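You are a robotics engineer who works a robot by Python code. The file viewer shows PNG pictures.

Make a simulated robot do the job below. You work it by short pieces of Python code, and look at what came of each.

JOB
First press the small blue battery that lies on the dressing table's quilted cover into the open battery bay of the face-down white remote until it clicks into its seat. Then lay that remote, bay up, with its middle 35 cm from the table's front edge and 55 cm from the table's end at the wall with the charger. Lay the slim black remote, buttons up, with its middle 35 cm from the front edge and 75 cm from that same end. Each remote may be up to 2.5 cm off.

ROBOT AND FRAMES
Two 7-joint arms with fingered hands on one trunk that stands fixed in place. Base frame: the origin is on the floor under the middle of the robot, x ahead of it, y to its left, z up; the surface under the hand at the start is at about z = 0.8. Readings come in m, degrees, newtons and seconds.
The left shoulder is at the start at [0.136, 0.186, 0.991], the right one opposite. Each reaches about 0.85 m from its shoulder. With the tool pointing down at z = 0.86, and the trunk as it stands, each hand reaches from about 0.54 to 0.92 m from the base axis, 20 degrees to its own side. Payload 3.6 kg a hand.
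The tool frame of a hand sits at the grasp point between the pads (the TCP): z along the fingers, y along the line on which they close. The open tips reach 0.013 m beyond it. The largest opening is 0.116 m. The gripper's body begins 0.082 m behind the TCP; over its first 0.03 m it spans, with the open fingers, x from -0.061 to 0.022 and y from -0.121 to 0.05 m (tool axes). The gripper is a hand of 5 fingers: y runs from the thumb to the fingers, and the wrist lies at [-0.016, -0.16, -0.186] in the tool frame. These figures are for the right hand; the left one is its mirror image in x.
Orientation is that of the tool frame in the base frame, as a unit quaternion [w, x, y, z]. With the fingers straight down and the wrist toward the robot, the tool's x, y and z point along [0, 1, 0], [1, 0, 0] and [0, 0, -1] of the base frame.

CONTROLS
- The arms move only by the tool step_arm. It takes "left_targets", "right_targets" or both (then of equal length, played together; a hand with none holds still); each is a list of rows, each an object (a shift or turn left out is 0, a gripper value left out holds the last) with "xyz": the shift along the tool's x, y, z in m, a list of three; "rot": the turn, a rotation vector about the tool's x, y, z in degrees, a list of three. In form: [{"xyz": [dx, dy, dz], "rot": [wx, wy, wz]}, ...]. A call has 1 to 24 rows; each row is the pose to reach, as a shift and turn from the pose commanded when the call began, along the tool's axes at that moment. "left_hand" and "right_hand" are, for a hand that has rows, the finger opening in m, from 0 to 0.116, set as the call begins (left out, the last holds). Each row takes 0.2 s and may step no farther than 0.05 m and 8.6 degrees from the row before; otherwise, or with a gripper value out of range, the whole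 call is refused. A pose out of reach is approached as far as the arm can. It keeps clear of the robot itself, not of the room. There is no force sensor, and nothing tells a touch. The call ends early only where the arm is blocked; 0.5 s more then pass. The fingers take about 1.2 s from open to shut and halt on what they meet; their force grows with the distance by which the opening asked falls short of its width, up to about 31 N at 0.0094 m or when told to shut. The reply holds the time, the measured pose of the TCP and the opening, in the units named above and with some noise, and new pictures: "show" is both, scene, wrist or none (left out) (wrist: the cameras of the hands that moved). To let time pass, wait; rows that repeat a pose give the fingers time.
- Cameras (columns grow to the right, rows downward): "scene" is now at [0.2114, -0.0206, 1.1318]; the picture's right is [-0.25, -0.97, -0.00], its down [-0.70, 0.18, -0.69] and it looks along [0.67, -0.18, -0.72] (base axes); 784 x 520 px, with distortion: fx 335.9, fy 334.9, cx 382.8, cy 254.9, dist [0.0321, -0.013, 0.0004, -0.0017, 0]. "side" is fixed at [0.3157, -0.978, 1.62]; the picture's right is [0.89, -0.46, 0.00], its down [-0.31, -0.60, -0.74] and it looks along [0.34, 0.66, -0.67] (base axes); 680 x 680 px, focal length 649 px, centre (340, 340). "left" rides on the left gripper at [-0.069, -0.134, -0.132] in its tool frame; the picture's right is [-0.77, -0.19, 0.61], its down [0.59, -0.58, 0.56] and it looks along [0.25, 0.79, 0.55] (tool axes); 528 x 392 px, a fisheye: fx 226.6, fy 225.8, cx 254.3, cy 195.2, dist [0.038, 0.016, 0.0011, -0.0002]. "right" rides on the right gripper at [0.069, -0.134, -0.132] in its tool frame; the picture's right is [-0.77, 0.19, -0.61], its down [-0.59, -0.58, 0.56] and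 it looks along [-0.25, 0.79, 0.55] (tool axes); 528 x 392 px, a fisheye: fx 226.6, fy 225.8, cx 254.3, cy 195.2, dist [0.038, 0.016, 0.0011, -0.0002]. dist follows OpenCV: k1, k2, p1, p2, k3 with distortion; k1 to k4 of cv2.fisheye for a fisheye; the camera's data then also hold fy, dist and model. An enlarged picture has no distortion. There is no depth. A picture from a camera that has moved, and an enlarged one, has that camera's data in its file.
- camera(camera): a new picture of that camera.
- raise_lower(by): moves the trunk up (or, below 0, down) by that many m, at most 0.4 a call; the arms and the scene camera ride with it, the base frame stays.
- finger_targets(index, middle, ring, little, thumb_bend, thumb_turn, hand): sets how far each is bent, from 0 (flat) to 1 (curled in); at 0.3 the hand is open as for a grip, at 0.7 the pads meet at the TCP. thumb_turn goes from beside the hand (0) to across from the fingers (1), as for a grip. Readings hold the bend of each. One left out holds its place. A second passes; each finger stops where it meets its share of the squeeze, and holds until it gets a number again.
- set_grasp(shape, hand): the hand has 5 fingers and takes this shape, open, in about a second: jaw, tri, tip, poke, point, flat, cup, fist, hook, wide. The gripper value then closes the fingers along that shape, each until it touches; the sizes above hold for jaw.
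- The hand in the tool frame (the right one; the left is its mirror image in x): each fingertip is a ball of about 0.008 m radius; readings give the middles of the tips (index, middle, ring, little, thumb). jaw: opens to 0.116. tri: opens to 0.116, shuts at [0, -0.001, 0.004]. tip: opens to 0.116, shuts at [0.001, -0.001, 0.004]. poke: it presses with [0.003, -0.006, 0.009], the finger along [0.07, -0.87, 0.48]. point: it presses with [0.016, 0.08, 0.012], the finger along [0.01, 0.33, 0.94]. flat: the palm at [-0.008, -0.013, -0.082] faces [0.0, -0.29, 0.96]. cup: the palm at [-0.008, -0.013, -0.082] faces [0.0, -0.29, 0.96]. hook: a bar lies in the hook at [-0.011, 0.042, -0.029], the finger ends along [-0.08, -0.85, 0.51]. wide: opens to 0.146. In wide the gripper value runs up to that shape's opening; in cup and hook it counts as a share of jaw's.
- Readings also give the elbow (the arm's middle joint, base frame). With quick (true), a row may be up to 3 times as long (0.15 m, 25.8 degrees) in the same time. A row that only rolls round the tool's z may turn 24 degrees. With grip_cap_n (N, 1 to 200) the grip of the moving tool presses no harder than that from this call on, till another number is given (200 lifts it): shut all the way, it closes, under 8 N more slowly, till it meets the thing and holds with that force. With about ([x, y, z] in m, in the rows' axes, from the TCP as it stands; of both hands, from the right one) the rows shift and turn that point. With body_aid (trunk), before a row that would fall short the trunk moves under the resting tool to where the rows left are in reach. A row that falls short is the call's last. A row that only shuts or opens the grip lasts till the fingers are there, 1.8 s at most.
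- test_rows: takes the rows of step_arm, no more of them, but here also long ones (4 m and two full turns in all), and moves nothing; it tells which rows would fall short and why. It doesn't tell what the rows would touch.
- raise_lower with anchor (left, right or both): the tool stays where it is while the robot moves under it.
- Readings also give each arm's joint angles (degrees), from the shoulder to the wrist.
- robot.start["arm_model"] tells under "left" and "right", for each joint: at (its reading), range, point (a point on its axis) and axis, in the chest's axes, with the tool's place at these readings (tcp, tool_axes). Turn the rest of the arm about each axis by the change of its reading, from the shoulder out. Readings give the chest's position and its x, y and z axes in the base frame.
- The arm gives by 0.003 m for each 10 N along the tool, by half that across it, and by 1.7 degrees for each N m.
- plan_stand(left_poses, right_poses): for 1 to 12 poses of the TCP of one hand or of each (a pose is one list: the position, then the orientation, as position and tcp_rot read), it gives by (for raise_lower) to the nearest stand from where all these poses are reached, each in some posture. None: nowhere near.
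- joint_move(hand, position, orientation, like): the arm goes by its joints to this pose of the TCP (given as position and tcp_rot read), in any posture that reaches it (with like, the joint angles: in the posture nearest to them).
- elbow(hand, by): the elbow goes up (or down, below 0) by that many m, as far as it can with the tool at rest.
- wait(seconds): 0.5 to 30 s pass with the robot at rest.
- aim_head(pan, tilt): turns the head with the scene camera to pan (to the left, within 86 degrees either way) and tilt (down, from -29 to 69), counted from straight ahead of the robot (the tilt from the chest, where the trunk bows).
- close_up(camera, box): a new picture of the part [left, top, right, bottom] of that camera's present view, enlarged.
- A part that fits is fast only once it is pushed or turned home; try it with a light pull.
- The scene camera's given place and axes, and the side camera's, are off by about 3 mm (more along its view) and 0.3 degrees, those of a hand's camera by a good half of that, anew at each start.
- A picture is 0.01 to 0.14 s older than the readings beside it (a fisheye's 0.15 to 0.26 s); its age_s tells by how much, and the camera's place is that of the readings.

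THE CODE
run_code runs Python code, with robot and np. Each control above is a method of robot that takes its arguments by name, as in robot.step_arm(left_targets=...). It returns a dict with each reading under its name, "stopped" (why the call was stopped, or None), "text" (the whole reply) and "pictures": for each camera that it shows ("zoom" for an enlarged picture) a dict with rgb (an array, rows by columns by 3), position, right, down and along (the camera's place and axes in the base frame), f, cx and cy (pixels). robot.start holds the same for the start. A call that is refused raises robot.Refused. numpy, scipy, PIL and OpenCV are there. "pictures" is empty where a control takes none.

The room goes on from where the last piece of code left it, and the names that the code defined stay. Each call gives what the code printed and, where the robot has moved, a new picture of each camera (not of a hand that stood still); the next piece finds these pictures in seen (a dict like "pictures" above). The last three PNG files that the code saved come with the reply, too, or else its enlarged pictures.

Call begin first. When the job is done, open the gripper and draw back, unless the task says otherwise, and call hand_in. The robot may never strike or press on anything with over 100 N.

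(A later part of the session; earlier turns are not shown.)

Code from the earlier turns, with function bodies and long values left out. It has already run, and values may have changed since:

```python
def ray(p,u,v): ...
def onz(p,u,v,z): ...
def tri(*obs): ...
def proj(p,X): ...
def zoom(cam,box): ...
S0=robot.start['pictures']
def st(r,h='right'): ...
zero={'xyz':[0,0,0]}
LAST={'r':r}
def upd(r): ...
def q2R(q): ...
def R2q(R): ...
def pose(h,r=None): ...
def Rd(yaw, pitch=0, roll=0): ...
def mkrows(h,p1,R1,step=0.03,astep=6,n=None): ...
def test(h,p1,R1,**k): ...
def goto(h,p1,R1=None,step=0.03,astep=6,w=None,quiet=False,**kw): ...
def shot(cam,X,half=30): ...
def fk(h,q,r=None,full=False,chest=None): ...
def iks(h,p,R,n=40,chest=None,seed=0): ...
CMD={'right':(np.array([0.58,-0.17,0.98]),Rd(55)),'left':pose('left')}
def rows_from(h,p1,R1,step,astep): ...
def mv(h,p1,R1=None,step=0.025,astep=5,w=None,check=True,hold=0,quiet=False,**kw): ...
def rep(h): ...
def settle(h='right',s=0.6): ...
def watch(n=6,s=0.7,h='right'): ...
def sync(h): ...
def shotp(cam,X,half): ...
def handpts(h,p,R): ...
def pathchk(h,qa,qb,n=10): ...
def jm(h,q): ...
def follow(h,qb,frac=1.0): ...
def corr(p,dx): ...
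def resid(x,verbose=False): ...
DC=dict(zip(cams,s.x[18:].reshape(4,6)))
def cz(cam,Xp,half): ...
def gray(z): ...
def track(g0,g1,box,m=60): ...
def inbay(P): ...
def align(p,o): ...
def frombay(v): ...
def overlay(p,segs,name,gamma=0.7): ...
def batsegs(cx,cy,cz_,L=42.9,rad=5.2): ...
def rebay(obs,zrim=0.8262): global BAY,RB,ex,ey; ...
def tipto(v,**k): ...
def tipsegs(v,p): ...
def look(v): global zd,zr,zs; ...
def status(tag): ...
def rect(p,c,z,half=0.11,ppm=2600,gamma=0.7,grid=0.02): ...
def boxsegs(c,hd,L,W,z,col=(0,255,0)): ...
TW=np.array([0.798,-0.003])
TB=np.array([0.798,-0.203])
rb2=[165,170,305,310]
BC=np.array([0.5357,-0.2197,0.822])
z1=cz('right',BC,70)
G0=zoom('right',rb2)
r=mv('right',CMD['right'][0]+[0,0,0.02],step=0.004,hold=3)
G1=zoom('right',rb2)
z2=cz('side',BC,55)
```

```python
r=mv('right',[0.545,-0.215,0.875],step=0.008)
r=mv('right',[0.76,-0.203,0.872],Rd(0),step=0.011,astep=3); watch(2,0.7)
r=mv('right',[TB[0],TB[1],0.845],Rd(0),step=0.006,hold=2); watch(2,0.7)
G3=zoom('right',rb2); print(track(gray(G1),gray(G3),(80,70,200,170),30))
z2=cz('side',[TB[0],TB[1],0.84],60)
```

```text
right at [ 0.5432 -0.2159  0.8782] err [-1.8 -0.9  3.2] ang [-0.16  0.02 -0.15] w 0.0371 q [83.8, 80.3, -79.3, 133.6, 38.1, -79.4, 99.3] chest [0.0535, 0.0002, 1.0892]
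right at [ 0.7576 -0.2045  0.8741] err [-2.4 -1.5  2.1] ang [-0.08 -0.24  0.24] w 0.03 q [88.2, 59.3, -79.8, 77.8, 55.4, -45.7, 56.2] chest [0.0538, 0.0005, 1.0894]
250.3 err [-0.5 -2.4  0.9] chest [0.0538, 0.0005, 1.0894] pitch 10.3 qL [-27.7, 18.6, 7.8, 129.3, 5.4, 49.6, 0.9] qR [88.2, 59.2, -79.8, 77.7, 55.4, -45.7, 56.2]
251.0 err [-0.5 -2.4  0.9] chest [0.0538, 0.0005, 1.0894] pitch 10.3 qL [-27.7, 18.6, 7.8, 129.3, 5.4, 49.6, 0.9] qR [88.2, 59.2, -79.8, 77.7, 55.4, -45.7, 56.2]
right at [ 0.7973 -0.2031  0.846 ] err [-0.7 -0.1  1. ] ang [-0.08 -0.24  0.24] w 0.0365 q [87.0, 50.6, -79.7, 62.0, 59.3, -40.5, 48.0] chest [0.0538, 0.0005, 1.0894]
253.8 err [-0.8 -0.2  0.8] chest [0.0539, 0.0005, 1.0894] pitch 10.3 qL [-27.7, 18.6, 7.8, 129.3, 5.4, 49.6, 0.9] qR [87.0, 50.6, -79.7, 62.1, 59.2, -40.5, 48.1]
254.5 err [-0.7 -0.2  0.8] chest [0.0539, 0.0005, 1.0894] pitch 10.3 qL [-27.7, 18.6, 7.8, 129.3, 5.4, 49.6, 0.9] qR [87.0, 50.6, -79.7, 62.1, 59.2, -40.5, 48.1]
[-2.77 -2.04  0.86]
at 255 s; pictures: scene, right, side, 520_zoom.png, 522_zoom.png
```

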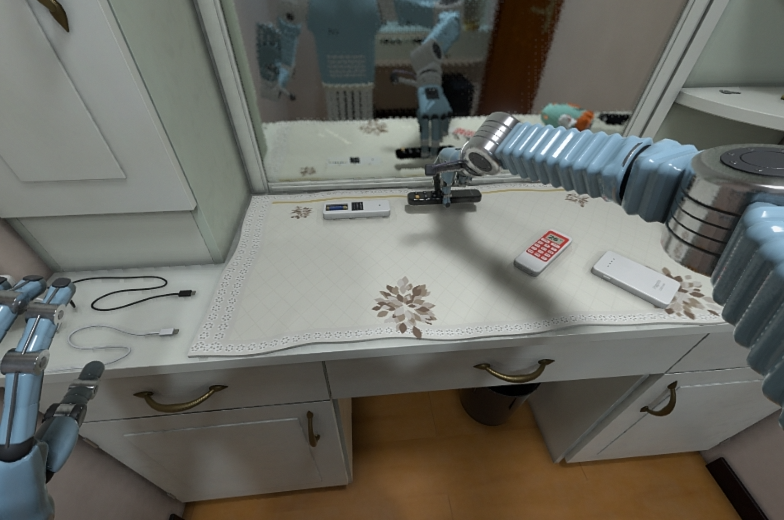

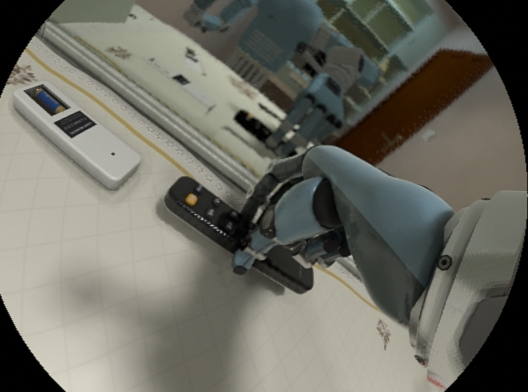

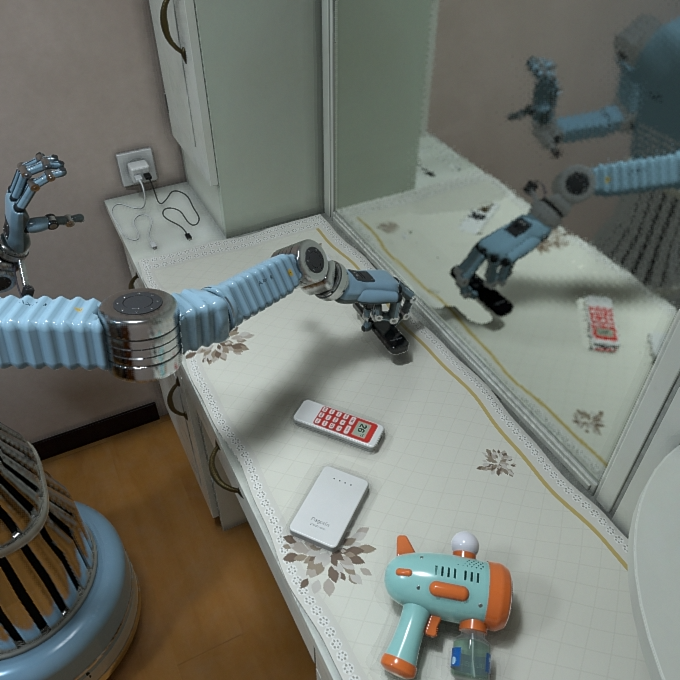

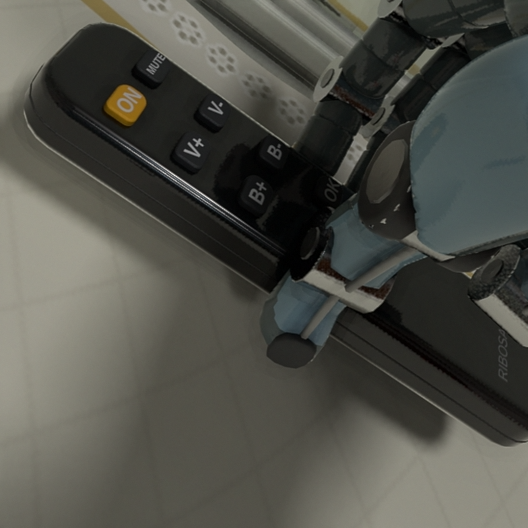

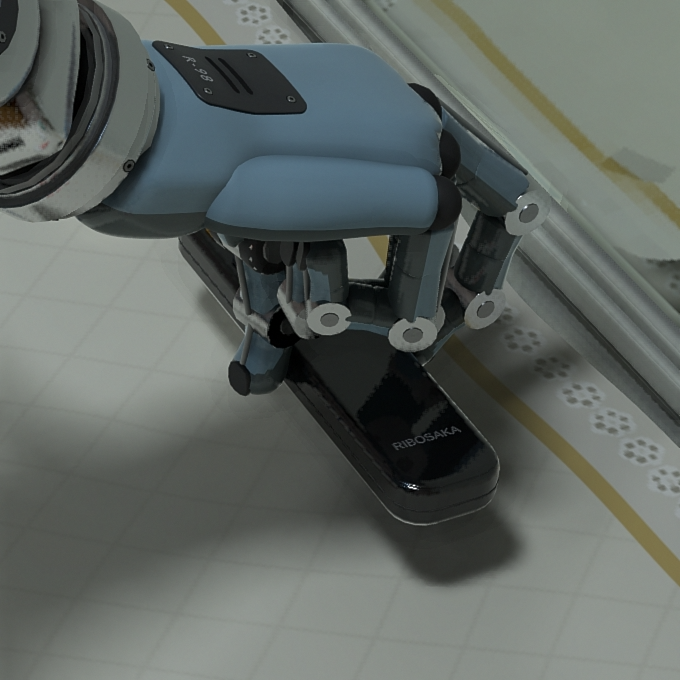

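```python
r=mv('right',[TB[0]+0.0005,TB[1],0.824],step=0.004,hold=2)
r=mv('right',[TB[0]+0.0005,TB[1],0.8183],step=0.002,hold=3)
z2=cz('side',[TB[0],TB[1],0.82],60)
r=upd(robot.step_arm(right_targets=[zero]*4,right_hand=0.056)); print(r['right_width'])
r=mv('right',CMD['right'][0]+[0,0,0.05],step=0.006)
r=mv('right',[0.56,-0.32,1.0],Rd(15),step=0.015)
r=upd(robot.set_grasp(shape='jaw',hand='right')); r=upd(robot.step_arm(right_targets=[zero]*2,right_hand=0.116,grip_cap_n=200)); settle('right',2.0)
```

```text
right at [ 0.7965 -0.2041  0.824 ] err [-2.  -1.1  0. ] ang [-0.08 -0.24  0.24] w 0.0365 q [86.1, 49.4, -81.8, 60.5, 58.3, -37.8, 49.8] chest [0.0538, -0.0004, 1.0885]
right at [ 0.7969 -0.2055  0.8197] err [-1.6 -2.5  1.4] ang [-0.08 -0.24  0.24] w 0.0365 q [85.6, 49.1, -81.8, 60.2, 57.8, -37.4, 50.1] chest [0.0534, -0.0004, 1.0886]
0.055
right at [ 0.7971 -0.2028  0.8689] err [-1.4  0.2  0.6] ang [-0.08 -0.24  0.24] w 0.0567 q [89.2, 51.9, -79.7, 63.0, 61.5, -42.2, 46.7] chest [0.0538, -0.0003, 1.0885]
right at [ 0.5561 -0.3215  0.9998] err [-3.9 -1.5 -0.2] ang [-0.17 -0.59  0.37] w 0.0568 q [88.2, 107.9, -73.8, 115.1, 91.5, -40.0, 20.4] chest [0.0521, -0.0001, 1.0921]
right at [ 0.5572 -0.3209  1.0011] err [-2.8 -0.9  1.1] ang [-0.01 -0.57  0.37] w 0.1154 q [88.3, 107.7, -73.8, 114.9, 91.8, -40.2, 20.2] chest [0.052, -0.0001, 1.0921]
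at 270 s; pictures: scene, right, side, 529_zoom.png
```

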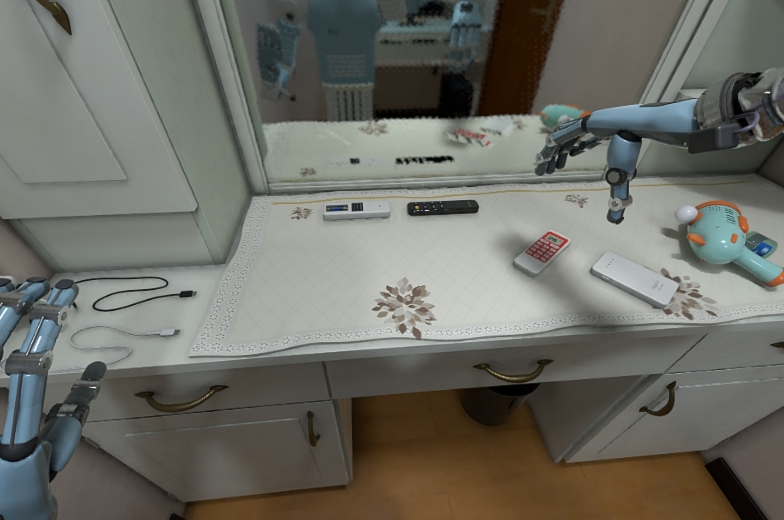

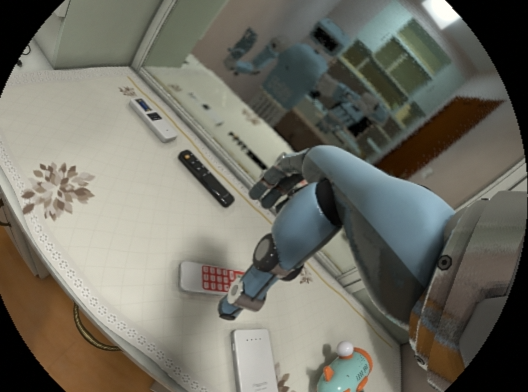

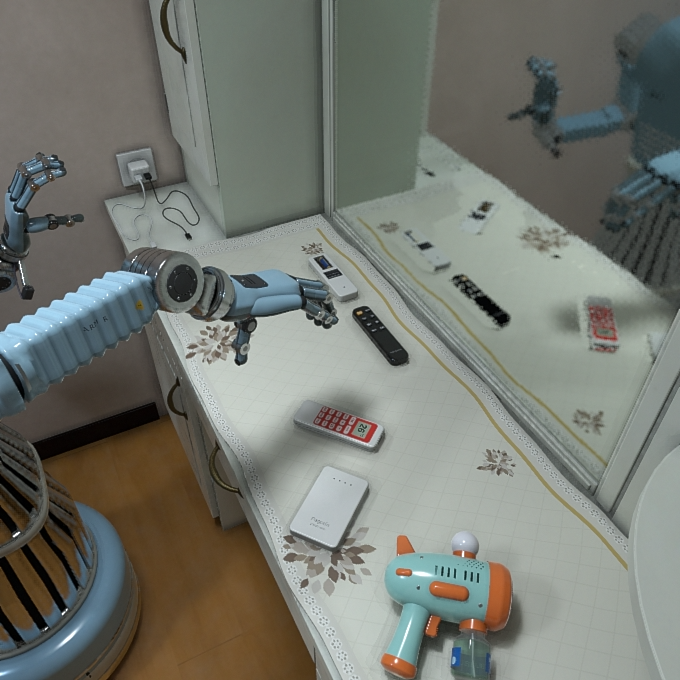

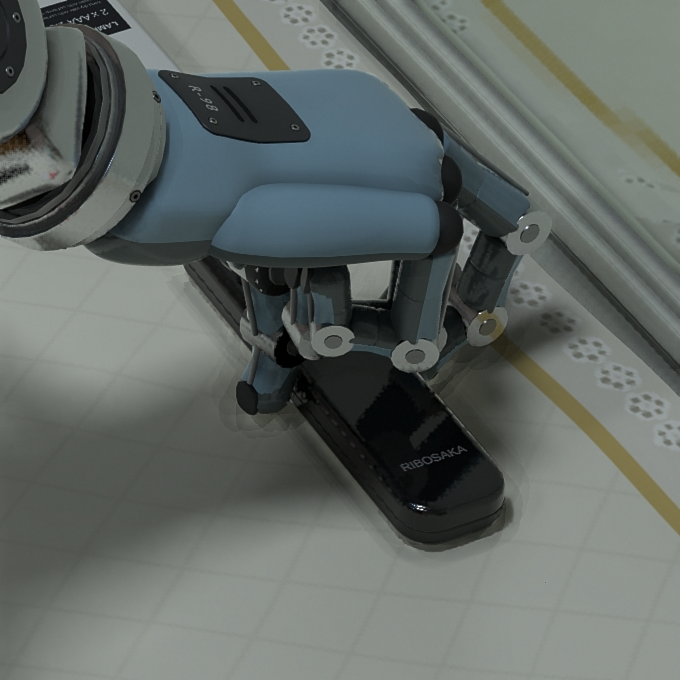

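```python
F1=corr(zoom('scene',[310,160,490,260]),DC['scene']); F2=corr(zoom('side',[295,240,425,370]),DC['side']); F3=corr(zoom('side',[300,245,350,295]),DC['side'])
sg=boxsegs(TW,90,0.153,0.044,0.8245)+boxsegs(TB,90,0.163,0.037,0.8205)
overlay(F1,sg,'o1.png'); overlay(F2,sg,'o2.png')
cur=robot.camera(camera='side')['pictures']['side']['rgb']
ga,gb=gray({'rgb':S0['side']['rgb']}),gray({'rgb':cur})
for nm,bx in {'red remote':(310,402,385,450),'power bank':(295,468,368,545),'toy':(385,535,515,640),'cables':(150,195,202,250),'cover flower':(478,448,516,478)}.items(): print(nm,track(ga,gb,bx,15))
overlay(F3,[],'o3.png')
```

```text
red remote [-0.07  0.01  0.72]
power bank [-0.05 -0.15  0.89]
toy [0. 0. 1.]
cables [-0.01 -0.03  0.82]
cover flower [-0.  0.  1.]
at 270 s; pictures: o1.png, o2.png, o3.png
```

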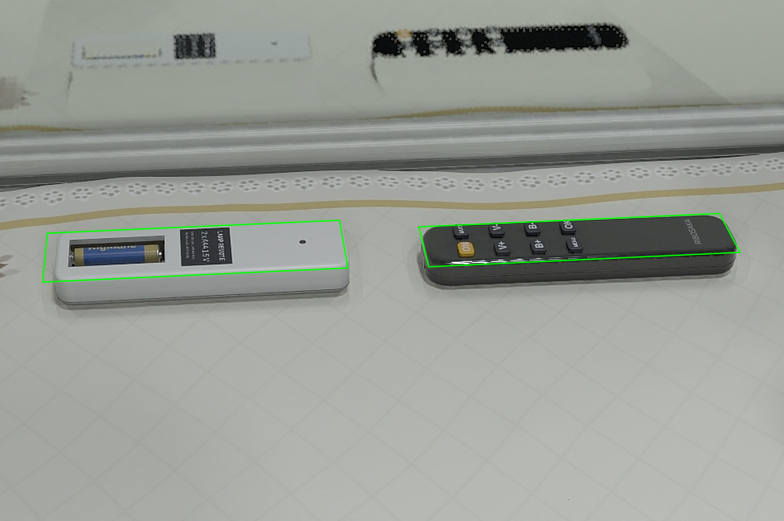

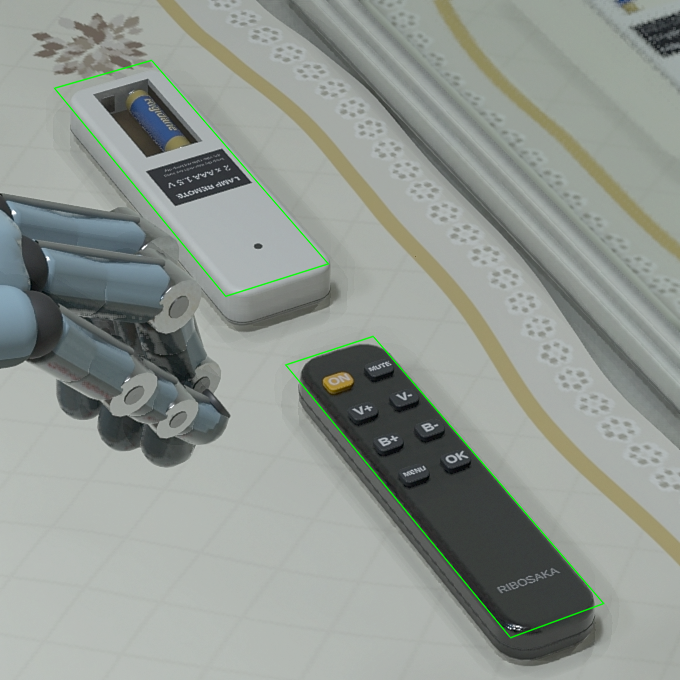

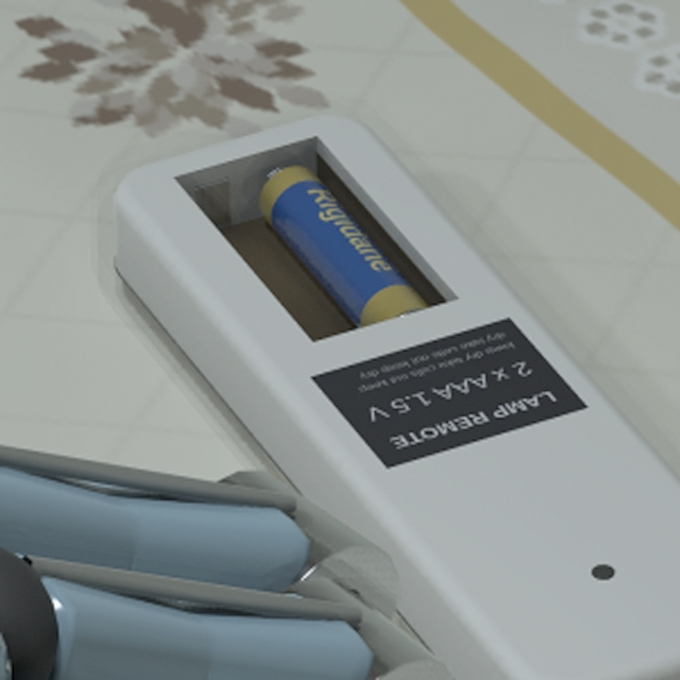

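Request:
hand_in()

```text
Handed in.
```

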